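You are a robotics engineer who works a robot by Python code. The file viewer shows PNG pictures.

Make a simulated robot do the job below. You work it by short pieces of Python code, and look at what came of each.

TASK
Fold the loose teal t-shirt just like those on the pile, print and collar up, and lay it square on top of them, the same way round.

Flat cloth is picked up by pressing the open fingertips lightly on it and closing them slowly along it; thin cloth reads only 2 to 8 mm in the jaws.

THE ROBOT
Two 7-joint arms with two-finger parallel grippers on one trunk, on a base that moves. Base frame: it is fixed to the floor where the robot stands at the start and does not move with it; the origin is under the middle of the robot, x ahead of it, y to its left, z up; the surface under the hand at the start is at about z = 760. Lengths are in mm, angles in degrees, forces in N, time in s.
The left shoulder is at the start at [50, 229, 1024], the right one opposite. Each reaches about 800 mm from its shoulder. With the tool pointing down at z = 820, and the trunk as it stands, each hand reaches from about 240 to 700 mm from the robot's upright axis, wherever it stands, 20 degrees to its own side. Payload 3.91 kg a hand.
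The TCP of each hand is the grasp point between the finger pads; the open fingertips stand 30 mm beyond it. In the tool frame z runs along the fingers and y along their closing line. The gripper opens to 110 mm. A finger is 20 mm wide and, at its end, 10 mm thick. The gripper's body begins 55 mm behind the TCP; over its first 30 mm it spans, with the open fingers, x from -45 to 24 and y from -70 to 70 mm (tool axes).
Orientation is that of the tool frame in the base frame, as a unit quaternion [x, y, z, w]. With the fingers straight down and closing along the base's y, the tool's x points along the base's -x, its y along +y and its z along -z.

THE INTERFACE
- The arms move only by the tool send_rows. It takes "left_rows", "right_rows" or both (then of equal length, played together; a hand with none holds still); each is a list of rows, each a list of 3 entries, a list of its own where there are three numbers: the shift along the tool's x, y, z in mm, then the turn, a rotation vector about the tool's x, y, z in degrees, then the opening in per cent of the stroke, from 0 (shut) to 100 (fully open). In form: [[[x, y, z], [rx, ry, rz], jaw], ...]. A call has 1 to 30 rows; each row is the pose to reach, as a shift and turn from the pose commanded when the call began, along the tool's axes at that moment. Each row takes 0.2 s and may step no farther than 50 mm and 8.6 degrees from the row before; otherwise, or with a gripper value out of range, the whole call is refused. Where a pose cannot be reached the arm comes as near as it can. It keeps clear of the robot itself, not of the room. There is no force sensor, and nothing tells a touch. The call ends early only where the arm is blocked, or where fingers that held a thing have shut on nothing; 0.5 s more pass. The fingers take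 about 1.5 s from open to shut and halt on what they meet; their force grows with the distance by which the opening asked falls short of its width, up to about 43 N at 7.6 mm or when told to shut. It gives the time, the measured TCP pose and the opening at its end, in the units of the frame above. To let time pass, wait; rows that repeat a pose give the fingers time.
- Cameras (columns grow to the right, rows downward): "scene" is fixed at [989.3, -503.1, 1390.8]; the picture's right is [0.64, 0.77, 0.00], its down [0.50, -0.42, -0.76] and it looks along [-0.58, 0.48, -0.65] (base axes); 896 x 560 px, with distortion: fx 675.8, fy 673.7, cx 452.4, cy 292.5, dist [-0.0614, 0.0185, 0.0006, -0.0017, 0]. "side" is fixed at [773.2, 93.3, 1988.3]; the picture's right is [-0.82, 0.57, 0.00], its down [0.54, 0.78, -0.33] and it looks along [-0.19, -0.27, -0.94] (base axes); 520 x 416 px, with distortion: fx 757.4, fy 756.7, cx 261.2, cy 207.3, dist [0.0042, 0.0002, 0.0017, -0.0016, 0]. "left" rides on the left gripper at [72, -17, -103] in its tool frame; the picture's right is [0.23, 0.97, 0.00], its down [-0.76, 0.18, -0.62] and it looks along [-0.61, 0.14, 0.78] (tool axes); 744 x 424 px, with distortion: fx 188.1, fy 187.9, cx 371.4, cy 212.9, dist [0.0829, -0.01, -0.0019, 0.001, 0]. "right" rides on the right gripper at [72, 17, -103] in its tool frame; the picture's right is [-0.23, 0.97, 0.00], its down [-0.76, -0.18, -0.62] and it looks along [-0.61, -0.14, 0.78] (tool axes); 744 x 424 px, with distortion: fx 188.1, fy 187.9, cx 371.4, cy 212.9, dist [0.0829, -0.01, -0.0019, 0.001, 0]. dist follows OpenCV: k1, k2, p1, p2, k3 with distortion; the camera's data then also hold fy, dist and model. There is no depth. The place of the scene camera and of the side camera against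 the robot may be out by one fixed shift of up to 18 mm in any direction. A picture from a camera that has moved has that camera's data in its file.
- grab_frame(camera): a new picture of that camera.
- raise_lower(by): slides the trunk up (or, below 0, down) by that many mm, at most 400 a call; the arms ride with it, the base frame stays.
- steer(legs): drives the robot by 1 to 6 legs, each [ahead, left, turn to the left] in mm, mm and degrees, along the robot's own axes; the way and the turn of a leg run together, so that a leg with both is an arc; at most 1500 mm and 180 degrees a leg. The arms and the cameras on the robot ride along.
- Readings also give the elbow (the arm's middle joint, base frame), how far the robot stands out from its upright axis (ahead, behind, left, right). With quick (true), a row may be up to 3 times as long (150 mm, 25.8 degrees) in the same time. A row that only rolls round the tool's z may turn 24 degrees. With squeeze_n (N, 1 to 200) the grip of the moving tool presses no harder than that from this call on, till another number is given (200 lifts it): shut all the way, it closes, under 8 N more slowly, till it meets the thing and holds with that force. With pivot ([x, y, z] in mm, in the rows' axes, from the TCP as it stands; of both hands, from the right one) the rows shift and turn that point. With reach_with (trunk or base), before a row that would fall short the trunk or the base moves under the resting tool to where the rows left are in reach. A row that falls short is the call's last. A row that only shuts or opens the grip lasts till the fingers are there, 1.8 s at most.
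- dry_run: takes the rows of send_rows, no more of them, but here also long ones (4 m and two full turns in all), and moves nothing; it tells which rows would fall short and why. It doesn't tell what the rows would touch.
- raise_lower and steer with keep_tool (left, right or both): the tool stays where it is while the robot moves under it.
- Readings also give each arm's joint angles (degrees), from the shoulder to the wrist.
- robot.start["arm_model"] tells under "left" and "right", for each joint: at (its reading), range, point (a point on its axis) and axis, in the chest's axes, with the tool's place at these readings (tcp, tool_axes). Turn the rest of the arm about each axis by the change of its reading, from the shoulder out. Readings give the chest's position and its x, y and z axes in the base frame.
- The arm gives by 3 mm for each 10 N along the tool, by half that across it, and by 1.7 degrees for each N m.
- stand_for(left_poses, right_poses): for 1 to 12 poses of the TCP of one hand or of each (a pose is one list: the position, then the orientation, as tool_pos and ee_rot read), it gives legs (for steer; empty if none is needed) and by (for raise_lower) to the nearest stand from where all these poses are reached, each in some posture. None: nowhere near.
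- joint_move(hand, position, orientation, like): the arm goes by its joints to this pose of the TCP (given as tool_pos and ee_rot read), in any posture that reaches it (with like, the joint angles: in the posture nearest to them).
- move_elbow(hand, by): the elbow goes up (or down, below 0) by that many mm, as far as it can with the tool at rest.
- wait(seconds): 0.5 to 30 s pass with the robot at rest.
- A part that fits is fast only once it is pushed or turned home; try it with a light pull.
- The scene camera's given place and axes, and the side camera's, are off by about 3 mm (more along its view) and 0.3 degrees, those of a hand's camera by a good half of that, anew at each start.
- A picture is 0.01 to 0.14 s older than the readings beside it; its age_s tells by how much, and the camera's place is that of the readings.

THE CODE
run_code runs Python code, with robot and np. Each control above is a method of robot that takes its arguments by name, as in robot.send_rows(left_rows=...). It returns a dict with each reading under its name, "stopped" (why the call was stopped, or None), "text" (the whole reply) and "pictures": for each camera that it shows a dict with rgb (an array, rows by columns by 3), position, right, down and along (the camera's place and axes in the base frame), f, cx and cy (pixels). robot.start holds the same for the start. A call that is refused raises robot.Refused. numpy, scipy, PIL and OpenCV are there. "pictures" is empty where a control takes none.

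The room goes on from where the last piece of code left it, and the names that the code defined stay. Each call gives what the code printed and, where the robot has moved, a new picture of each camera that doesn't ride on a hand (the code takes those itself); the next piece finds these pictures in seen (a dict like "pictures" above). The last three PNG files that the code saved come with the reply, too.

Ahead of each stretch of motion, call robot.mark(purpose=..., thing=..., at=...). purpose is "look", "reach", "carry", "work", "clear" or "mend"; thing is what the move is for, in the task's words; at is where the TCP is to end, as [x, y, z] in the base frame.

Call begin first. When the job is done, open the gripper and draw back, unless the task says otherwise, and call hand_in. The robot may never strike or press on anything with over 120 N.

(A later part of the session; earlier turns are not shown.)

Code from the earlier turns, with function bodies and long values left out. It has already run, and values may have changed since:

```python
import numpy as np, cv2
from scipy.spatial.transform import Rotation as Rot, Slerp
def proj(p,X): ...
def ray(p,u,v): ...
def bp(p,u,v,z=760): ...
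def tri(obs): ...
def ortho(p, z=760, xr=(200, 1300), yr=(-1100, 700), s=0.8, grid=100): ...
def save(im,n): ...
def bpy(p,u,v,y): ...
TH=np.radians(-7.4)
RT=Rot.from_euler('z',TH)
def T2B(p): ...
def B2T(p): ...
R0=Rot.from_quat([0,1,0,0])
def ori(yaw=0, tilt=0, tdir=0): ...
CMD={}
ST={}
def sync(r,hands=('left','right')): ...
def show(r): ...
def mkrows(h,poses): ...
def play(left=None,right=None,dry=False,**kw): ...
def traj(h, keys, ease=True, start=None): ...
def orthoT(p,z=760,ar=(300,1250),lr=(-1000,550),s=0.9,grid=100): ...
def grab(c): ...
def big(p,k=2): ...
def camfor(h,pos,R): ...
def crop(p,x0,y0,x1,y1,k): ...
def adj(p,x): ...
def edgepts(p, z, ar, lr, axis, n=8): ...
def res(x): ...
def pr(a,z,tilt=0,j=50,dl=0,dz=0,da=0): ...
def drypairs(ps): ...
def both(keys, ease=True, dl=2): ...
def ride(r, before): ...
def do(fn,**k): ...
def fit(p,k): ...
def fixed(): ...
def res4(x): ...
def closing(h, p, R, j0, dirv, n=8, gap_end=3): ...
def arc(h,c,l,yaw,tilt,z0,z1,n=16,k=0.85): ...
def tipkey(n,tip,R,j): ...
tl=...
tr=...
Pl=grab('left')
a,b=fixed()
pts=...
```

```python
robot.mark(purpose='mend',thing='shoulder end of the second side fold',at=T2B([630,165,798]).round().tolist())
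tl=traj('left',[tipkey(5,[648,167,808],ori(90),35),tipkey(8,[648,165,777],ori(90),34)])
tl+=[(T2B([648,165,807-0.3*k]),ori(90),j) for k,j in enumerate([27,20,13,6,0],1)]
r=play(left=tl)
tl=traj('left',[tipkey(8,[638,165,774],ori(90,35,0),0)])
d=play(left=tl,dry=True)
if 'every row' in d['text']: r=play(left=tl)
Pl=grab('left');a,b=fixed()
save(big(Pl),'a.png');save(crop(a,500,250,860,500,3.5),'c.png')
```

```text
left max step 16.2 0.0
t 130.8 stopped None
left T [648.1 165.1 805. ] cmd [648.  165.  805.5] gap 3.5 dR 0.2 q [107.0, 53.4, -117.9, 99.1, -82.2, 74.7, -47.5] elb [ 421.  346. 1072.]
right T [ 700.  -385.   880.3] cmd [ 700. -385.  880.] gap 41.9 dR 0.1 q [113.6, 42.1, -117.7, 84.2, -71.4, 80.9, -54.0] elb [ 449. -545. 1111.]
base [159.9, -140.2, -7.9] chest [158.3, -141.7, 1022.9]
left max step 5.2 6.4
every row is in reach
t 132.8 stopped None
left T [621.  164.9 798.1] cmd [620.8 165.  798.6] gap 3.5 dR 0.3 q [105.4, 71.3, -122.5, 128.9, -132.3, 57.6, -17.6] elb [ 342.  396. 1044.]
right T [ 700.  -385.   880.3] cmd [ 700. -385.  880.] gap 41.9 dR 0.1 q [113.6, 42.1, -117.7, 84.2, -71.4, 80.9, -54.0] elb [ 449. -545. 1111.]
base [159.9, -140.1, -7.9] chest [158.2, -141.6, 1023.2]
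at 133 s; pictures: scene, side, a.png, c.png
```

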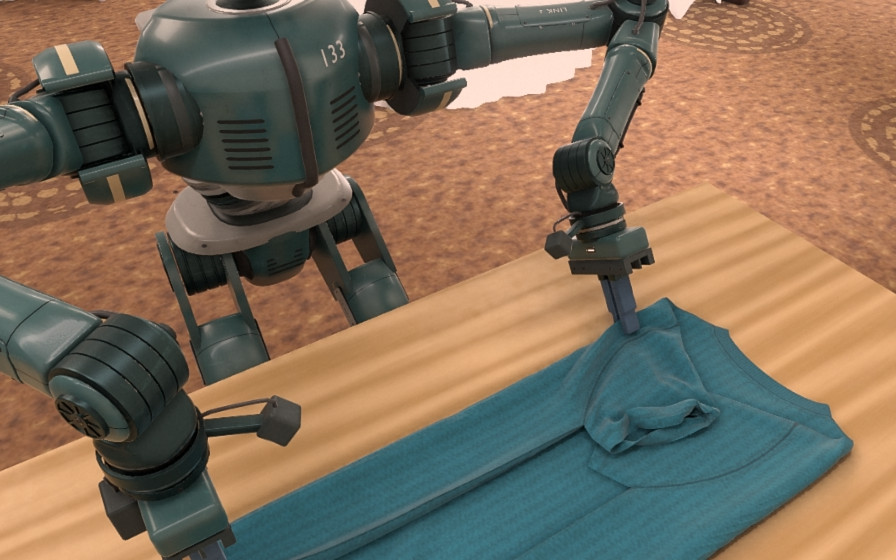

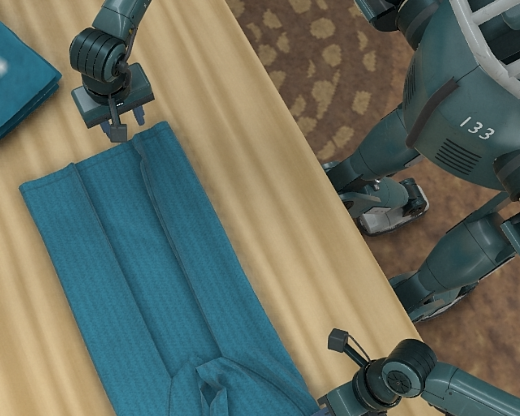

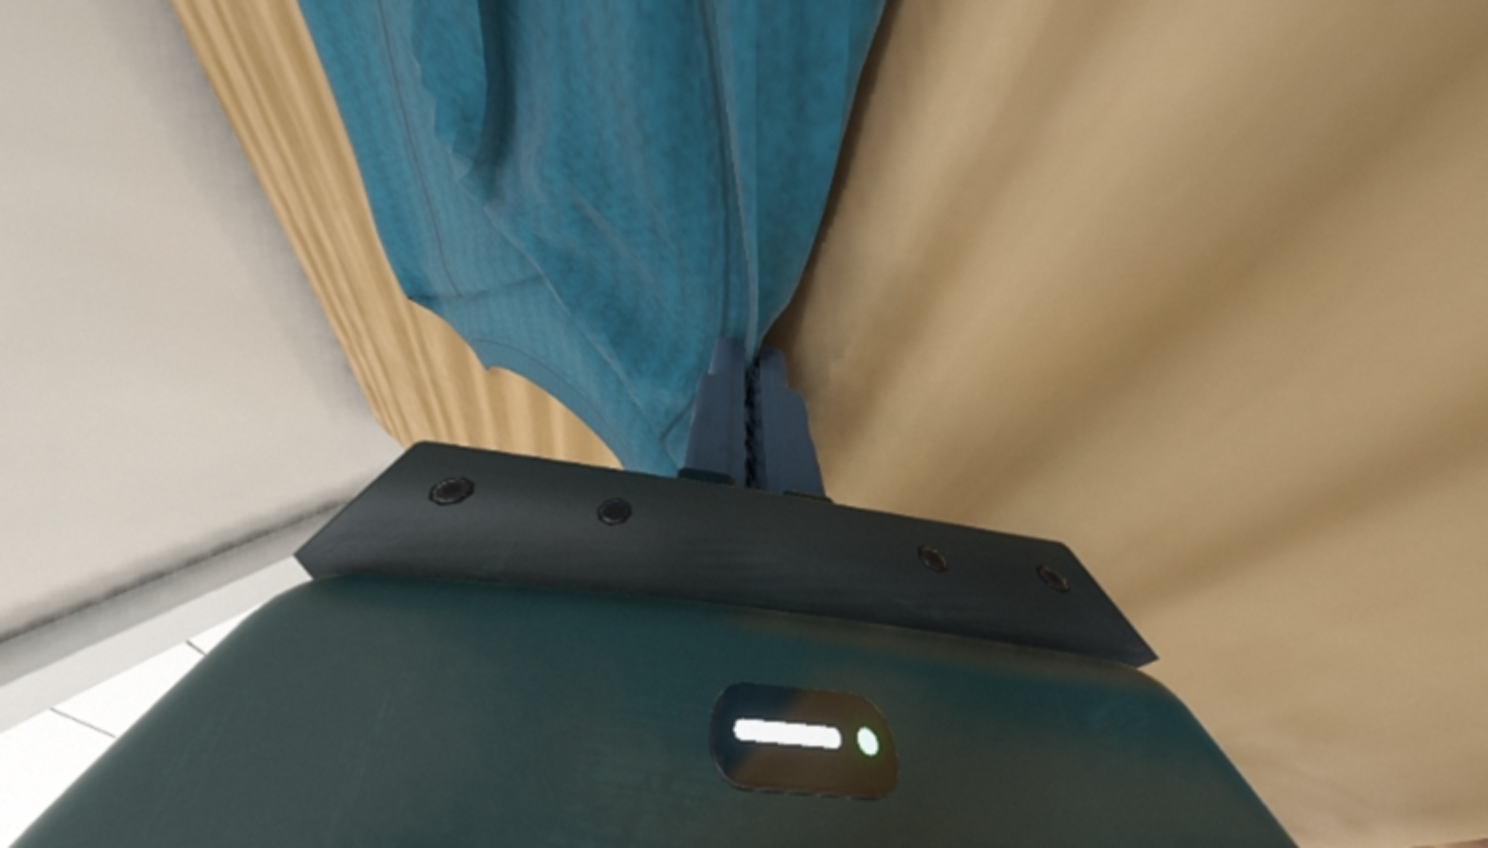

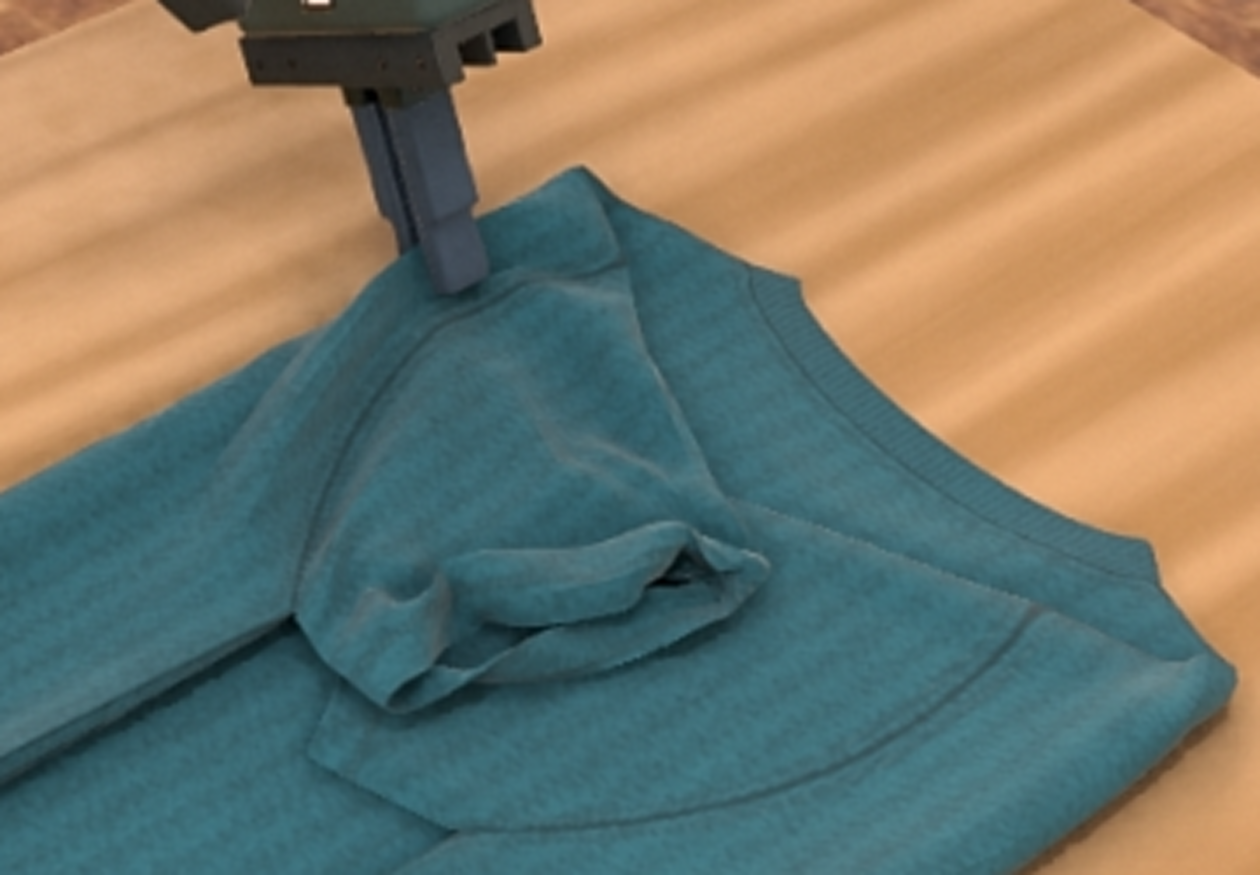

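```python
robot.mark(purpose='clear',thing='loose teal t-shirt',at=T2B([660,120,900]).round().tolist())
tl=traj('left',[tipkey(3,[628,165,779],ori(90,35,0),22),tipkey(5,[616,165,792],ori(90,32,0),28),(10,[615,155,870],ori(72,18,0),34),(16,[660,120,900],ori(45,0,0),38)])
tr=traj('right',[(16,[660,-400,900],ori(-20),38)])
d=play(left=tl,right=tr,dry=True)
if 'every row' in d['text']: r=play(left=tl,right=tr)
Pl=grab('left');a,b=fixed();Pr=grab('right')
save(crop(a,500,250,860,500,3.5),'c.png');save(np.vstack([Pr['rgb'],Pl['rgb']]),'a.png')
save(np.vstack([orthoT(p,z=768,ar=(560,1000),lr=(-500,350),s=1.5,grid=50) for p in(a,b)]),'b.png')
```

```text
left max step 14.4 7.1
right max step 4.4 6.5
every row is in reach
t 136.4 stopped None
left T [660.  119.8 900. ] cmd [660. 120. 900.] gap 40.3 dR 0.2 q [115.5, 46.4, -113.2, 95.8, -73.0, 84.3, -89.9] elb [ 435.  320. 1114.]
right T [ 659.4 -400.   899.8] cmd [ 660. -400.  900.] gap 41.9 dR 0.1 q [115.6, 50.4, -113.5, 94.5, -74.3, 85.7, -120.2] elb [ 418. -577. 1107.]
base [159.8, -140.2, -7.9] chest [158.2, -141.7, 1022.8]
at 136 s; pictures: scene, side, c.png, a.png, b.png
```

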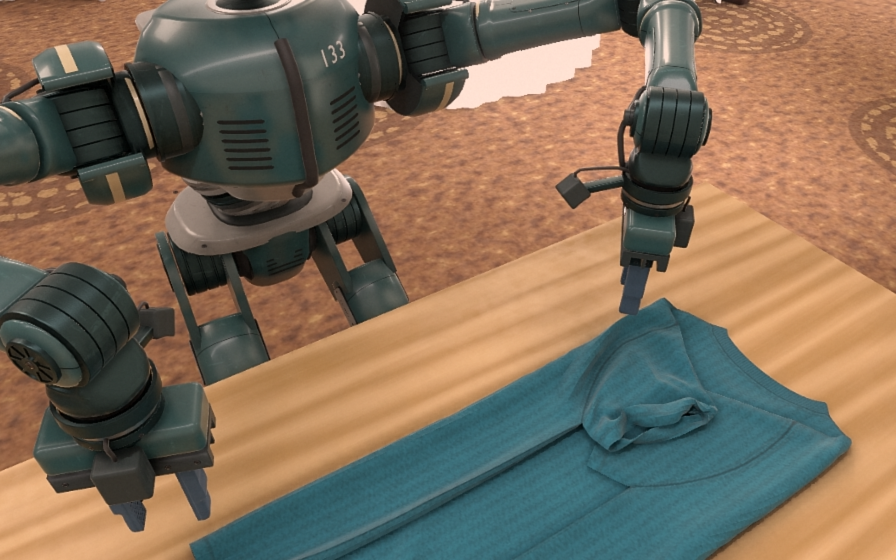

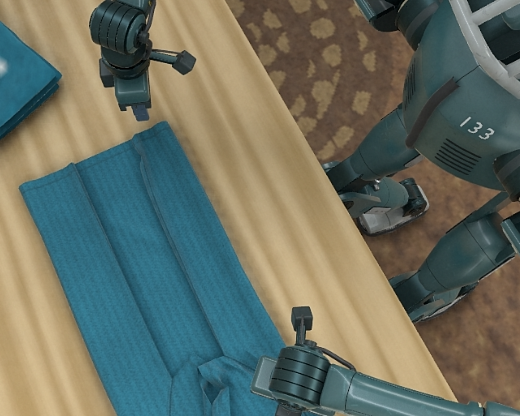

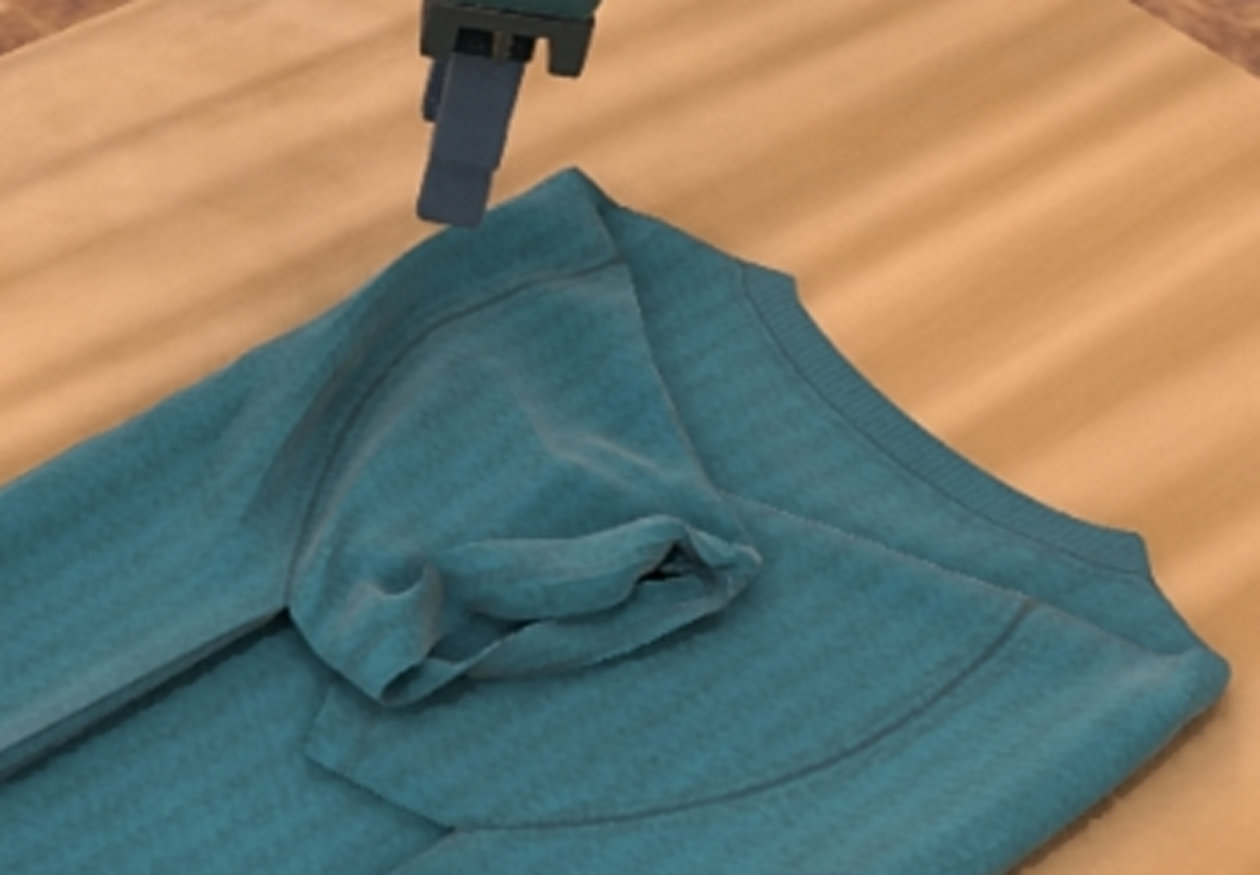

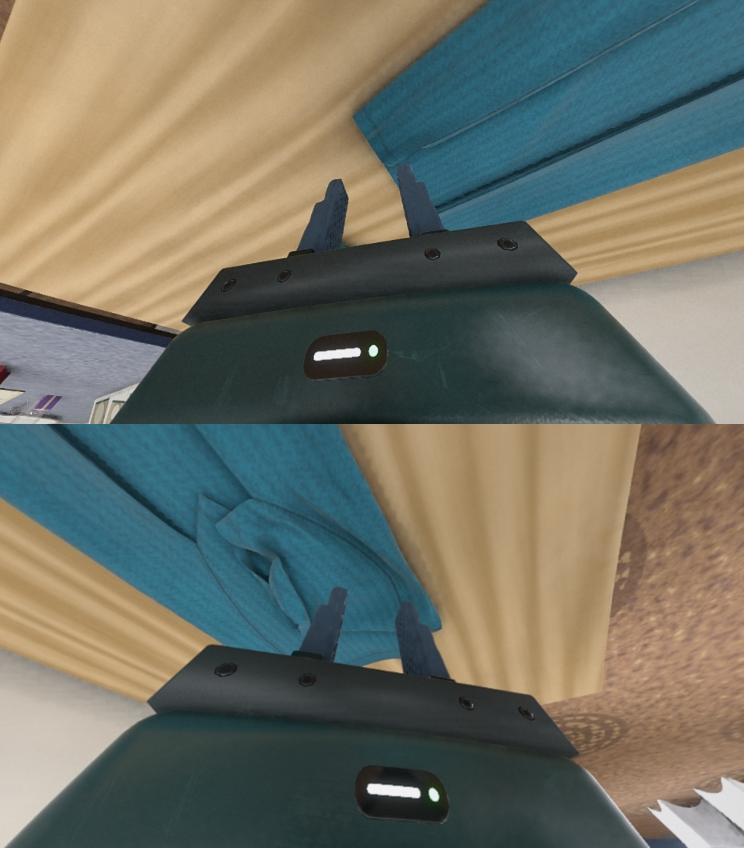

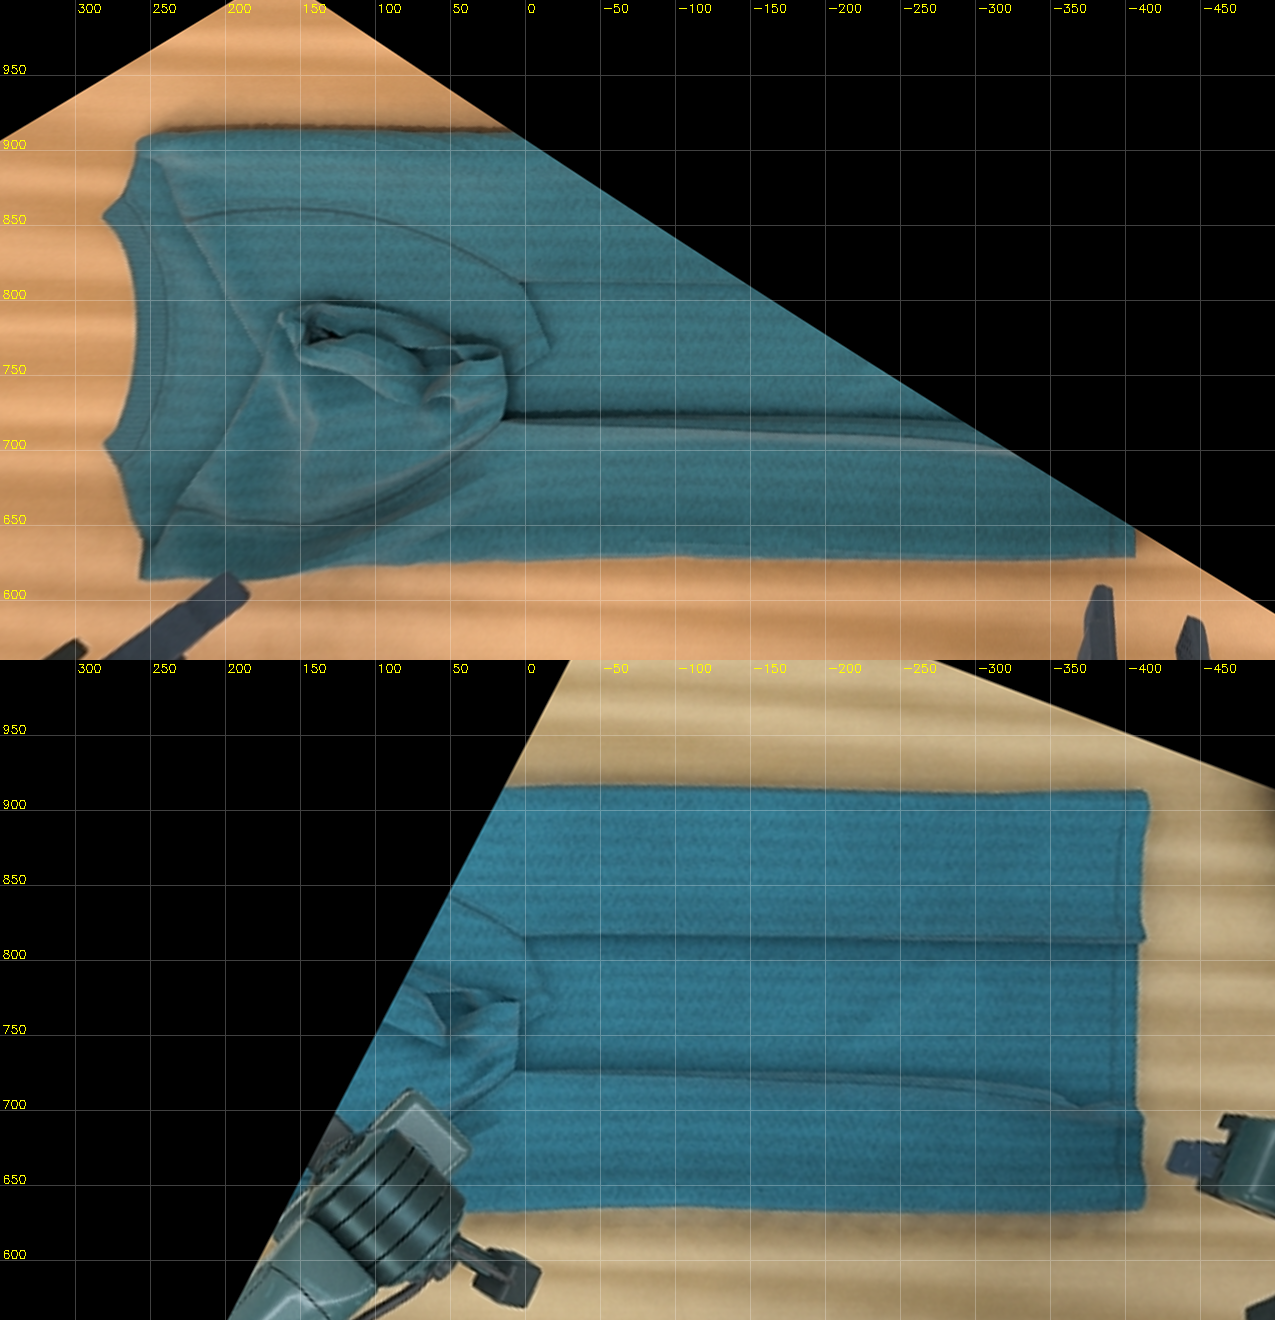

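```python
def cur_stand():
    ax=np.array(ST['chest axes'])[0];c=np.array(ST['chest position'])
    return c,Rot.from_euler('z',np.arctan2(ax[1],ax[0]))
def emu(stand,pose):
    a0,l0,psi,dz=stand;c,Rc=cur_stand()
    o=T2B([a0,l0,1024+dz]);Rs=RT*Rot.from_euler('z',psi,degrees=True)
    D=Rc*Rs.inv()
    return (c+D.apply(pose[0]-o),D*pose[1],pose[2])
def ori2(yaw,fwd=0,side=0):
    # closing along the yawed l axis; lean 'fwd' about it (fingers to +a), then 'side' about the yawed a axis (fingers to -l)
    Z=Rot.from_euler('z',yaw,degrees=True)
    return RT*Z*Rot.from_euler('x',-side,degrees=True)*Rot.from_euler('y',-fwd,degrees=True)*R0
def TP(tip,R,j=0): return (T2B(tip)-R.apply([0,0,30]),R,j)
print(B2T(ori2(0,35,0).apply([0,0,1])).round(2),B2T(ori2(0,0,30).apply([0,0,1])).round(2))
def test(stand,ps):
    print('stand',stand);return play(left=[emu(stand,p[0]) for p in ps],right=[emu(stand,p[1]) for p in ps],dry=True)
def hem(l,z,side=0,fl=10): return TP([882,l,z],ori2(0,fl,side)),TP([660,l,z],ori2(0,0,side))
for st in [(295,-300,-15,0),(295,-330,-20,0)]:
    d=test(st,[hem(-390,850),hem(-390,762),hem(-330,900),hem(-270,960)])
    d=test((st[0],st[1]+390,st[2],0),[hem(120,960),hem(190,880,15),hem(221,785,28)])
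```

```text
[ 0.57 -0.   -0.82] [-0.   -0.5  -0.87]
stand (295, -300, -15, 0)
every row is in reach
stand (295, 90, -15, 0)
right hand would fall short: row 2, 3 (row 2: joint 2 at its end (1 is at the shoulder); short by 30.0 mm and 4.0 degrees; no clear posture reaches the last pose from here; it does with the base 0.0 mm ahead and 200.0 to the left; with reach_with the robot looks for a place from which the rows are in reach)
stand (295, -330, -20, 0)
every row is in reach
stand (295, 60, -20, 0)
right hand would fall short: row 2, 3 (row 2: joint 2 at its end (1 is at the shoulder); short by 82.0 mm and 11.0 degrees; no clear posture reaches the last pose from here; it does with the base 0.0 mm ahead and 200.0 to the left; with reach_with the robot looks for a place from which the rows are in reach)
at 136 s; pictures: scene, side
```

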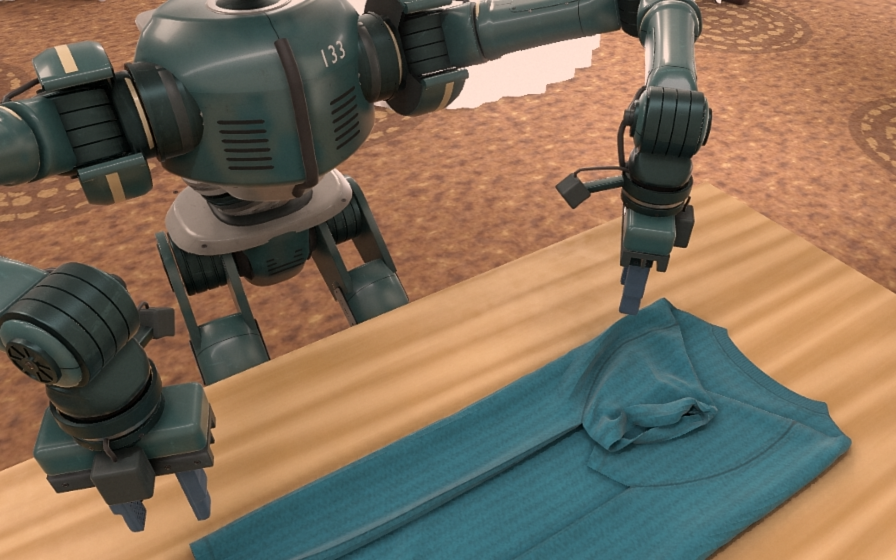

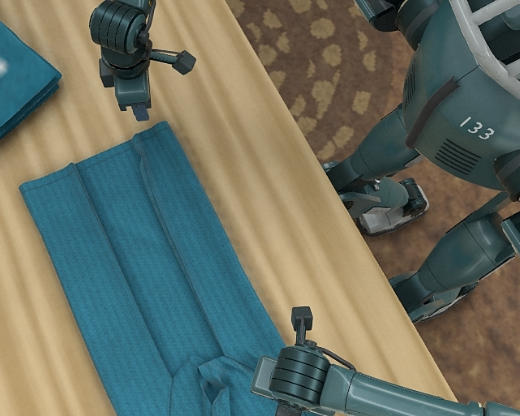

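```python
def test(stand,ps):
    d=robot.dry_run(left_rows=mkrows('left',[emu(stand,p[0]) for p in ps]),right_rows=mkrows('right',[emu(stand,p[1]) for p in ps]))
    import re
    t=re.sub(r'; (no clear|another|with reach_with|it does)[^\n]*','',d['text']).replace('\n',' | ')
    print(stand,t);return d
for psi in(-5,-15,-25):
  for l0 in(-280,-220,-160):
    test((295,l0,psi,0),[hem(-390,850),hem(-390,762),hem(-330,900),hem(-270,960)])
  for l0 in(170,230,290):
    test((295,l0,psi,0),[hem(l0-60,960),hem(200,880,12),hem(221,785,25)])
```

```text
(295, -280, -5, 0) every row is in reach
(295, -220, -5, 0) left hand would fall short: row 1, 2 (row 1: joint 2 at its end (1 is at the shoulder); short by 20.0 mm and 2.0 degrees
(295, -160, -5, 0) left hand would fall short: row 1, 2, 3, 4 (row 1: joint 2 at its end (1 is at the shoulder); short by 75.0 mm and 7.0 degrees
(295, 170, -5, 0) every row is in reach
(295, 230, -5, 0) every row is in reach
(295, 290, -5, 0) every row is in reach
(295, -280, -15, 0) every row is in reach
(295, -220, -15, 0) every row is in reach
(295, -160, -15, 0) left hand would fall short: row 1, 2 (row 1: joint 2 at its end (1 is at the shoulder); short by 16.0 mm and 1.0 degrees
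(295, 170, -15, 0) right hand would fall short: row 3 (row 3: joint 2 at its end (1 is at the shoulder); short by 30.0 mm and 4.0 degrees
(295, 230, -15, 0) every row is in reach
(295, 290, -15, 0) every row is in reach
(295, -280, -25, 0) every row is in reach
(295, -220, -25, 0) every row is in reach
(295, -160, -25, 0) every row is in reach
(295, 170, -25, 0) right hand would fall short: row 2, 3 (row 2: joint 2 at its end (1 is at the shoulder); short by 9.0 mm and 1.0 degrees
(295, 230, -25, 0) right hand would fall short: row 3 (row 3: joint 2 at its end (1 is at the shoulder); short by 28.0 mm and 4.0 degrees
(295, 290, -25, 0) every row is in reach
at 136 s; pictures: scene, side
```

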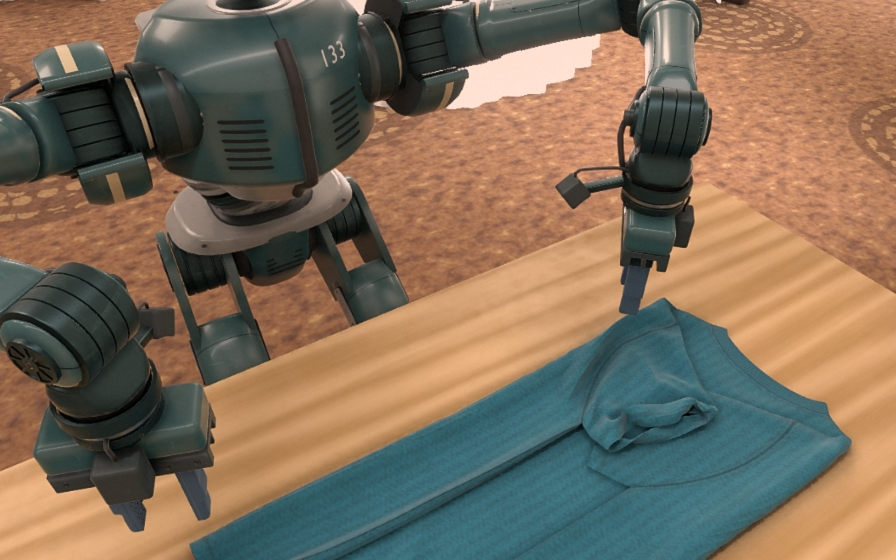

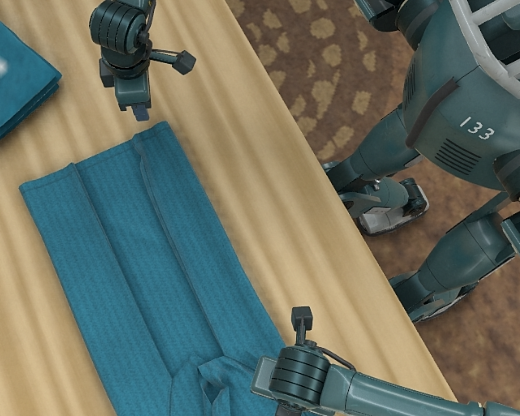

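```python
PY=19.5;wv=np.array([np.cos(np.radians(PY)),np.sin(np.radians(PY)),0]);cv_=np.array([wv[1],-wv[0],0]);F0=np.array([906,-513,0.])
def drape(s,z,side=0,fl=38,fr=30,hw=103):
    c=F0+cv_*s+[0,0,z]
    return TP(c+wv*hw,ori2(PY,fl,side)),TP(c-wv*hw,ori2(PY,fr,side))
for psi,a0 in((-5,320),(-15,315),(-25,305)):
  for l0 in(-960,-880,-800,-720,-640,-560):
    test((a0,l0,psi,150),[drape(370,1165),drape(340,1120),drape(270,1050,5),drape(200,985,10),drape(110,900,18),drape(20,825,25)])
```

```text
(320, -960, -5, 150) left hand would fall short: row 1, 2 (row 1: the arm is stretched; short by 53.0 mm and 7.0 degrees | right hand would fall short: row 1, 2, 4, 5, 6 (row 1: the arm would meet the other arm; short by 7.0 mm and 1.0 degrees
(320, -880, -5, 150) left hand would fall short: row 1, 2, 3 (row 1: the arm is stretched; short by 82.0 mm and 10.0 degrees | right hand would fall short: row 5, 6 (row 5: joint 2 at its end (1 is at the shoulder); short by 99.0 mm and 7.0 degrees
(320, -800, -5, 150) left hand would fall short: row 1, 2, 3 (row 1: the arm is stretched; short by 121.0 mm and 13.0 degrees | right hand would fall short: row 6 (row 6: joint 2 at its end (1 is at the shoulder); short by 116.0 mm and 7.0 degrees
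(320, -720, -5, 150) left hand would fall short: row 1, 2, 3 (row 1: the arm is stretched; short by 168.0 mm and 16.0 degrees | right hand would fall short: row 6 (row 6: joint 2 at its end (1 is at the shoulder); short by 23.0 mm and 1.0 degrees
(320, -640, -5, 150) left hand would fall short: row 1, 2, 3, 4 (row 1: the arm is stretched; short by 221.0 mm and 19.0 degrees
(320, -560, -5, 150) left hand would fall short: row 1, 2, 3, 4, 5 (row 1: the arm is stretched; short by 279.0 mm and 21.0 degrees | right hand would fall short: row 1, 2 (row 1: joint 7 at its end (1 is at the shoulder); short by 20.0 mm and 5.0 degrees
(315, -960, -15, 150) right hand would fall short: row 1, 2, 3, 4, 5, 6 (row 1: joint 2 at its end (1 is at the shoulder); short by 20.0 mm and 2.0 degrees
(315, -880, -15, 150) left hand would fall short: row 1, 2 (row 1: joint 4 at its end (1 is at the shoulder); short by 32.0 mm and 4.0 degrees | right hand would fall short: row 4, 5, 6 (row 4: joint 2 at its end (1 is at the shoulder); short by 75.0 mm and 4.0 degrees
(315, -800, -15, 150) left hand would fall short: row 1, 2 (row 1: the arm is stretched; short by 73.0 mm and 9.0 degrees | right hand would fall short: row 5, 6 (row 5: joint 2 at its end (1 is at the shoulder); short by 81.0 mm and 5.0 degrees
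(315, -720, -15, 150) left hand would fall short: row 1, 2, 3 (row 1: the arm is stretched; short by 119.0 mm and 13.0 degrees | right hand would fall short: row 6 (row 6: joint 2 at its end (1 is at the shoulder); short by 94.0 mm and 6.0 degrees
(315, -640, -15, 150) left hand would fall short: row 1, 2, 3 (row 1: the arm is stretched; short by 172.0 mm and 16.0 degrees | right hand would fall short: row 1 (row 1: joint 7 at its end (1 is at the shoulder); short by 12.0 mm and 3.0 degrees
(315, -560, -15, 150) left hand would fall short: row 1, 2, 3, 4 (row 1: the arm is stretched; short by 229.0 mm and 19.0 degrees | right hand would fall short: row 1, 2 (row 1: joint 7 at its end (1 is at the shoulder); short by 43.0 mm and 10.0 degrees
(305, -960, -25, 150) right hand would fall short: row 1, 2, 3, 4, 5, 6 (row 1: joint 2 at its end (1 is at the shoulder); short by 98.0 mm and 11.0 degrees
(305, -880, -25, 150) right hand would fall short: row 1, 2, 3, 4, 5, 6 (row 1: joint 2 at its end (1 is at the shoulder); short by 41.0 mm and 5.0 degrees
(305, -800, -25, 150) left hand would fall short: row 1, 2 (row 1: the arm is stretched; short by 31.0 mm and 4.0 degrees | right hand would fall short: row 1, 4, 5, 6 (row 1: joint 7 at its end (1 is at the shoulder); short by 16.0 mm and 2.0 degrees
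(305, -720, -25, 150) left hand would fall short: row 1, 2 (row 1: the arm is stretched; short by 78.0 mm and 9.0 degrees | right hand would fall short: row 1, 2, 5, 6 (row 1: joint 7 at its end (1 is at the shoulder); short by 30.0 mm and 5.0 degrees
(305, -640, -25, 150) left hand would fall short: row 1, 2, 3 (row 1: the arm is stretched; short by 129.0 mm and 14.0 degrees | right hand would fall short: row 1, 2, 3, 6 (row 1: joint 7 at its end (1 is at the shoulder); short by 55.0 mm and 10.0 degrees
(305, -560, -25, 150) left hand would fall short: row 1, 2, 3 (row 1: the arm is stretched; short by 184.0 mm and 17.0 degrees | right hand would fall short: row 1, 2, 3 (row 1: joint 7 at its end (1 is at the shoulder); short by 82.0 mm and 17.0 degrees
at 136 s; pictures: scene, side
```

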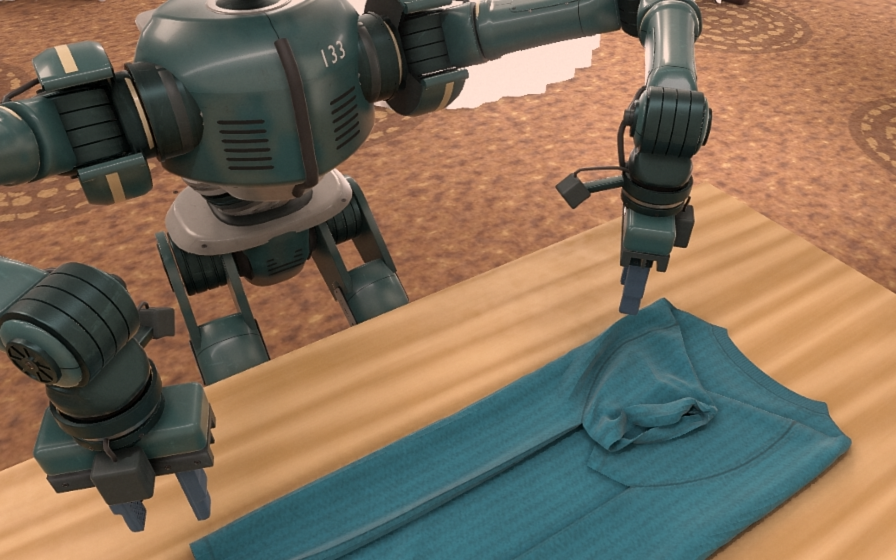

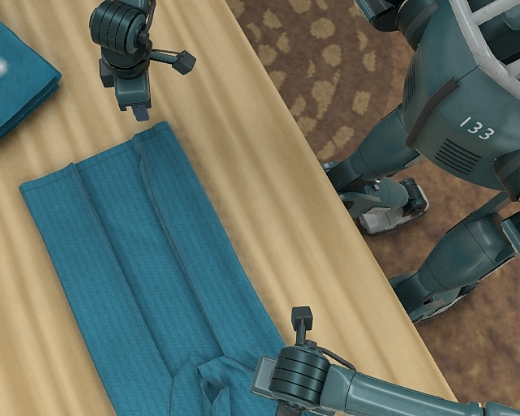

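```python
import itertools, time
def drape(s,z,sl=0,sr=0,fl=48,fr=35,wl=88,wr=100):
    c=F0+cv_*s+[0,0,z]
    return TP(c+wv*wl,ori2(PY,fl,sl)),TP(c-wv*wr,ori2(PY,fr,sr))
t0=time.time()
for psi,a0 in((-10,320),(-17,315),(-24,305)):
  for l0 in(-880,-820,-760,-700):
    test((a0,l0,psi,240),[drape(370,1165,20,-10),drape(340,1120,20,-10),drape(270,1050,20,-10),drape(200,985,15,-10),drape(130,915,15,-10),drape(70,860,15,-10)])
print(time.time()-t0)
```

```text
(320, -880, -10, 240) right hand would fall short: row 5, 6 (row 5: joint 2 at its end (1 is at the shoulder); short by 30.0 mm and 0.0 degrees
(320, -820, -10, 240) right hand would fall short: row 6 (row 6: joint 2 at its end (1 is at the shoulder); short by 26.0 mm and 0.0 degrees; the last pose is in reach with the trunk moved by -100.0 mm
(320, -760, -10, 240) every row is in reach
(320, -700, -10, 240) left hand would fall short: row 1, 2 (row 1: the arm is stretched; short by 45.0 mm and 6.0 degrees
(315, -880, -17, 240) right hand would fall short: row 4, 5, 6 (row 4: joint 2 at its end (1 is at the shoulder); short by 12.0 mm and 0.0 degrees
(315, -820, -17, 240) left hand would fall short: row 6 (row 6: joint 5 at its end (1 is at the shoulder); short by 20.0 mm and 0.0 degrees | right hand would fall short: row 5, 6 (row 5: joint 2 at its end (1 is at the shoulder); short by 11.0 mm and 0.0 degrees
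(315, -760, -17, 240) right hand would fall short: row 6 (row 6: joint 2 at its end (1 is at the shoulder); short by 9.0 mm and 0.0 degrees; the last pose is in reach with the trunk moved by -50.0 mm
(315, -700, -17, 240) left hand would fall short: row 1 (row 1: the arm is stretched; short by 9.0 mm and 1.0 degrees
(305, -880, -24, 240) right hand would fall short: row 3, 4, 5, 6 (row 3: joint 2 at its end (1 is at the shoulder); short by 48.0 mm and 0.0 degrees
(305, -820, -24, 240) left hand would fall short: row 6 (row 6: joint 5 at its end (1 is at the shoulder); short by 32.0 mm and 1.0 degrees | right hand would fall short: row 4, 5, 6 (row 4: joint 2 at its end (1 is at the shoulder); short by 15.0 mm and 0.0 degrees
(305, -760, -24, 240) left hand would fall short: row 6 (row 6: joint 5 at its end (1 is at the shoulder); short by 12.0 mm and 1.0 degrees | right hand would fall short: row 5, 6 (row 5: joint 2 at its end (1 is at the shoulder); short by 8.0 mm and 0.0 degrees
(305, -700, -24, 240) right hand would fall short: row 1, 2 (row 1: joint 7 at its end (1 is at the shoulder); short by 14.0 mm and 3.0 degrees; the last pose is in reach with the trunk moved by -50.0 mm
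4.633195400238037
at 136 s; pictures: scene, side
```

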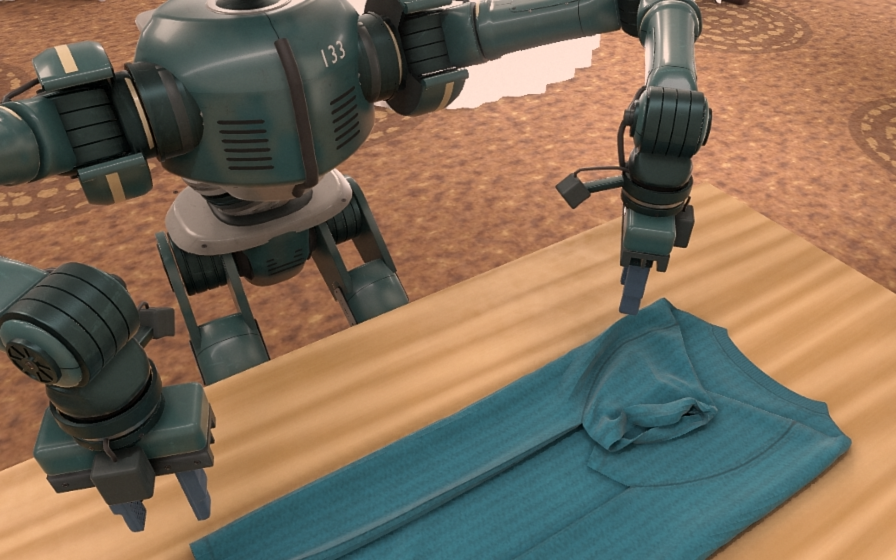

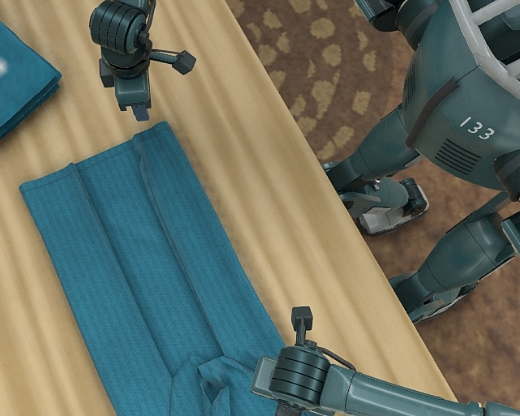

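```python
FLIP=Rot.from_euler('z',180,degrees=True)
def oL(yaw,fwd=0,side=0): return ori2(yaw,fwd,side)*FLIP
def hem(l,z,side=0,fl=8): return TP([880,l,z],oL(0,fl,side)),TP([660,l,z],ori2(0,0,side))
def via(st): return (TP([800,-200,880],ori(120)),TP([660,-400,870],ori(-10)))
def test(stand,ps,pre=True):
    Ls=[emu(stand,p[0]) for p in ps];Rs=[emu(stand,p[1]) for p in ps]
    if pre: Ls=[(T2B([760,60,900]),ori(120),30)]+Ls;Rs=[tuple(CMD['right'])]+Rs
    d=robot.dry_run(left_rows=mkrows('left',Ls),right_rows=mkrows('right',Rs))
    import re
    print(stand,re.sub(r'; (no clear|another|with reach_with|it does)[^\n]*','',d['text']).replace('\n',' | '));return d
test((295,-250,-12,0),[hem(-390,850),hem(-390,762),hem(-345,850),hem(-300,895)])
test((295,200,-12,0),[hem(150,895),hem(200,840,12),hem(221,785,25)])
def drape(s,z,sl=0,sr=0,fl=48,fr=35,wl=88,wr=100):
    c=F0+cv_*s+[0,0,z]
    return TP(c+wv*wl,oL(PY,fl,sl)),TP(c-wv*wr,ori2(PY,fr,sr))
test((318,-760,-12,240),[drape(370,1165,20,-10),drape(340,1120,20,-10),drape(270,1050,20,-10),drape(200,985,15,-10),drape(130,915,15,-10)])
test((318,-620,-12,60),[drape(130,915,15,-10),drape(70,860,20,5,42),drape(20,825,25,20,38)])
def legs_to(a0,l0,psi):
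    c,Rc=cur_stand();th0=Rc.as_euler('xyz')[2];th1=TH+np.radians(psi);dt=th1-th0
    dv=T2B([a0,l0,0])-[c[0],c[1],0]
    v=Rot.from_euler('z',-(th0+dt/2)).apply(dv)
    k=1 if abs(dt)<1e-4 else (dt/2)/np.sin(dt/2)
    return [[round(float(v[0]*k),1),round(float(v[1]*k),1),round(float(np.degrees(dt)),2)]]
print(legs_to(295,-250,-12))
```

```text
(295, -250, -12, 0) every row is in reach
(295, 200, -12, 0) every row is in reach
(318, -760, -12, 240) every row is in reach
(318, -620, -12, 60) every row is in reach
[[133.3, -116.5, -11.72]]
at 136 s; pictures: scene, side
```

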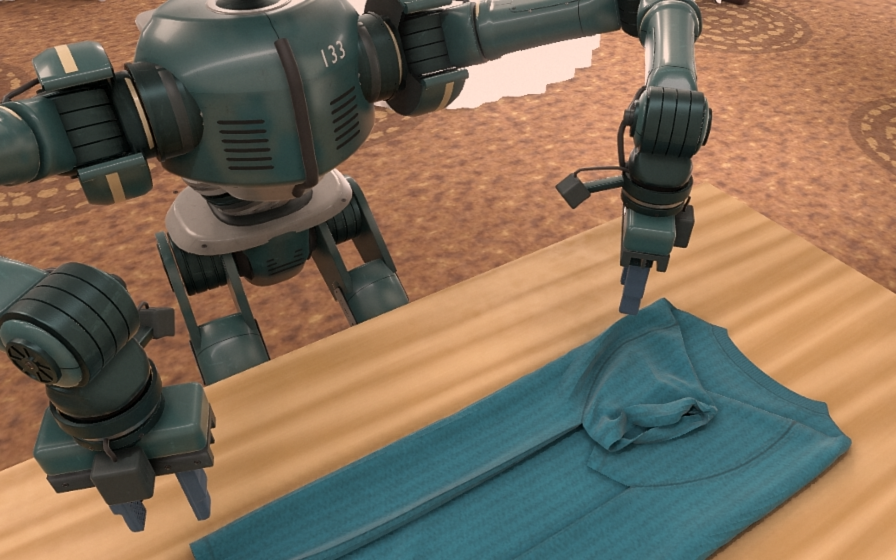

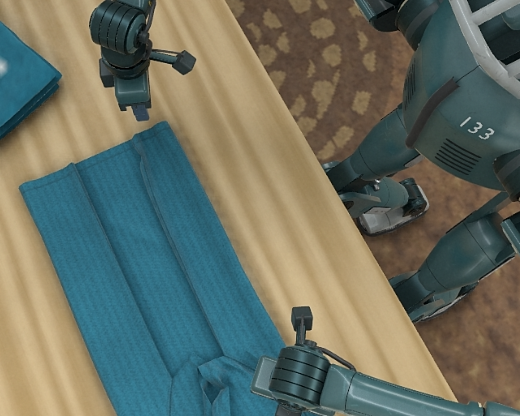

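```python
robot.mark(purpose='reach',thing='hem of the loose teal t-shirt',at=T2B([660,-373,792]).round().tolist())
r=do(robot.steer,legs=legs_to(295,-250,-12))
def K(n,pose,j): return (n,B2T(pose[0]),pose[1],j)
def lin(h,pose,j,n,ease=0.5):
    p0,R0_,j0=CMD[h];sl=Slerp([0,1],Rot.concatenate([R0_,pose[1]]));out=[]
    for i in range(1,n+1):
        s=i/n;s=(1-ease)*s+ease*(3*s*s-2*s**3)
        out.append((p0+(pose[0]-p0)*s,sl(s),j0+(j-j0)*s))
    return out
tl=lin('left',TP([878,-379,805],oL(0,5,0)),40,22,0.4);tr=lin('right',TP([660,-373,803],ori2(0,0,0)),40,22,0.4)
tr=[(p+[0,0,45*np.sin(np.pi*(i+1)/22)*0.5],R,j) for i,(p,R,j) in enumerate(tr)]
d=play(left=tl,right=tr,dry=True)
if 'every row' in d['text']:
    r=play(left=tl,right=tr)
    Pr=grab('right');Pl=grab('left')
    save(np.vstack([Pr['rgb'],Pl['rgb']]),'a.png')
    save(np.hstack([orthoT(Pl,z=770,ar=(600,960),lr=(-520,-270),s=2.5,grid=50),orthoT(Pr,z=767,ar=(600,960),lr=(-520,-270),s=2.5,grid=50)]),'c.png')
```

```text
t 142.3 stopped stopped in leg 1: the robot was blocked (the scanner: something stands in the base's way); the commanded pose is now the measured one
left T [808.  -99.8 899.8] cmd [808.  -99.8 899.8] gap 40.3 dR 0.0 q [115.5, 46.4, -113.2, 95.7, -73.1, 84.2, -89.8] elb [ 627.  139. 1114.]
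right T [ 706.9 -610.3  899.6] cmd [ 706.9 -610.3  899.6] gap 41.9 dR 0.0 q [115.6, 50.4, -113.5, 94.5, -74.3, 85.7, -120.1] elb [ 436. -737. 1107.]
base [252.1, -276.3, -18.9] chest [252.0, -276.8, 1022.7]
clock: 142.3
left_tool_pos: [788.4, -203.0, 899.8]
left_ee_rot: [-0.229, 0.973, -0.002, 0.0]
left_finger_gap: 40.3
left_joint angles: [115.5, 46.4, -113.2, 95.7, -73.1, 84.2, -89.8]
left_elbow: [639.2, 57.0, 1113.9]
right_tool_pos: [622.4, -696.3, 899.6]
right_ee_rot: [0.33, 0.944, 0.0, 0.0]
right_finger_gap: 41.9
right_joint angles: [115.6, 50.4, -113.5, 94.5, -74.3, 85.7, -120.1]
right_elbow: [337.0, -786.8, 1107.0]
trunk travel left (down, up): [-243.0, 260.0]
robot x, y, heading: [252.1, -276.3, -18.9]
stands out: [540.0, 300.0, 510.0, 530.0]
chest position: [252.0, -276.8, 1022.7]
chest axes: [[0.9468, -0.3219, 0.0], [0.3219, 0.9468, 0.0], [0.0, 0.0, 1.0]]
stopped in leg 1: the robot was blocked (the scanner: something stands in the base's way); the commanded pose is now the measured one
every row is in reach
t 147.2 stopped None
left T [ 875.  -378.6  834.3] cmd [ 875.4 -379.   834.9] gap 43.2 dR 0.3 q [99.8, -10.6, -121.4, 34.6, -60.8, 77.3, 51.5] elb [ 658. -159. 1064.]
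right T [ 660.1 -372.6  833. ] cmd [ 660. -373.  833.] gap 44.8 dR 0.3 q [107.3, 23.7, -109.2, 109.3, -78.5, 74.0, -110.0] elb [ 543. -637. 1103.]
base [252.1, -276.3, -18.9] chest [252.0, -276.8, 1022.3]
at 147 s; pictures: scene, side, a.png, c.png
```

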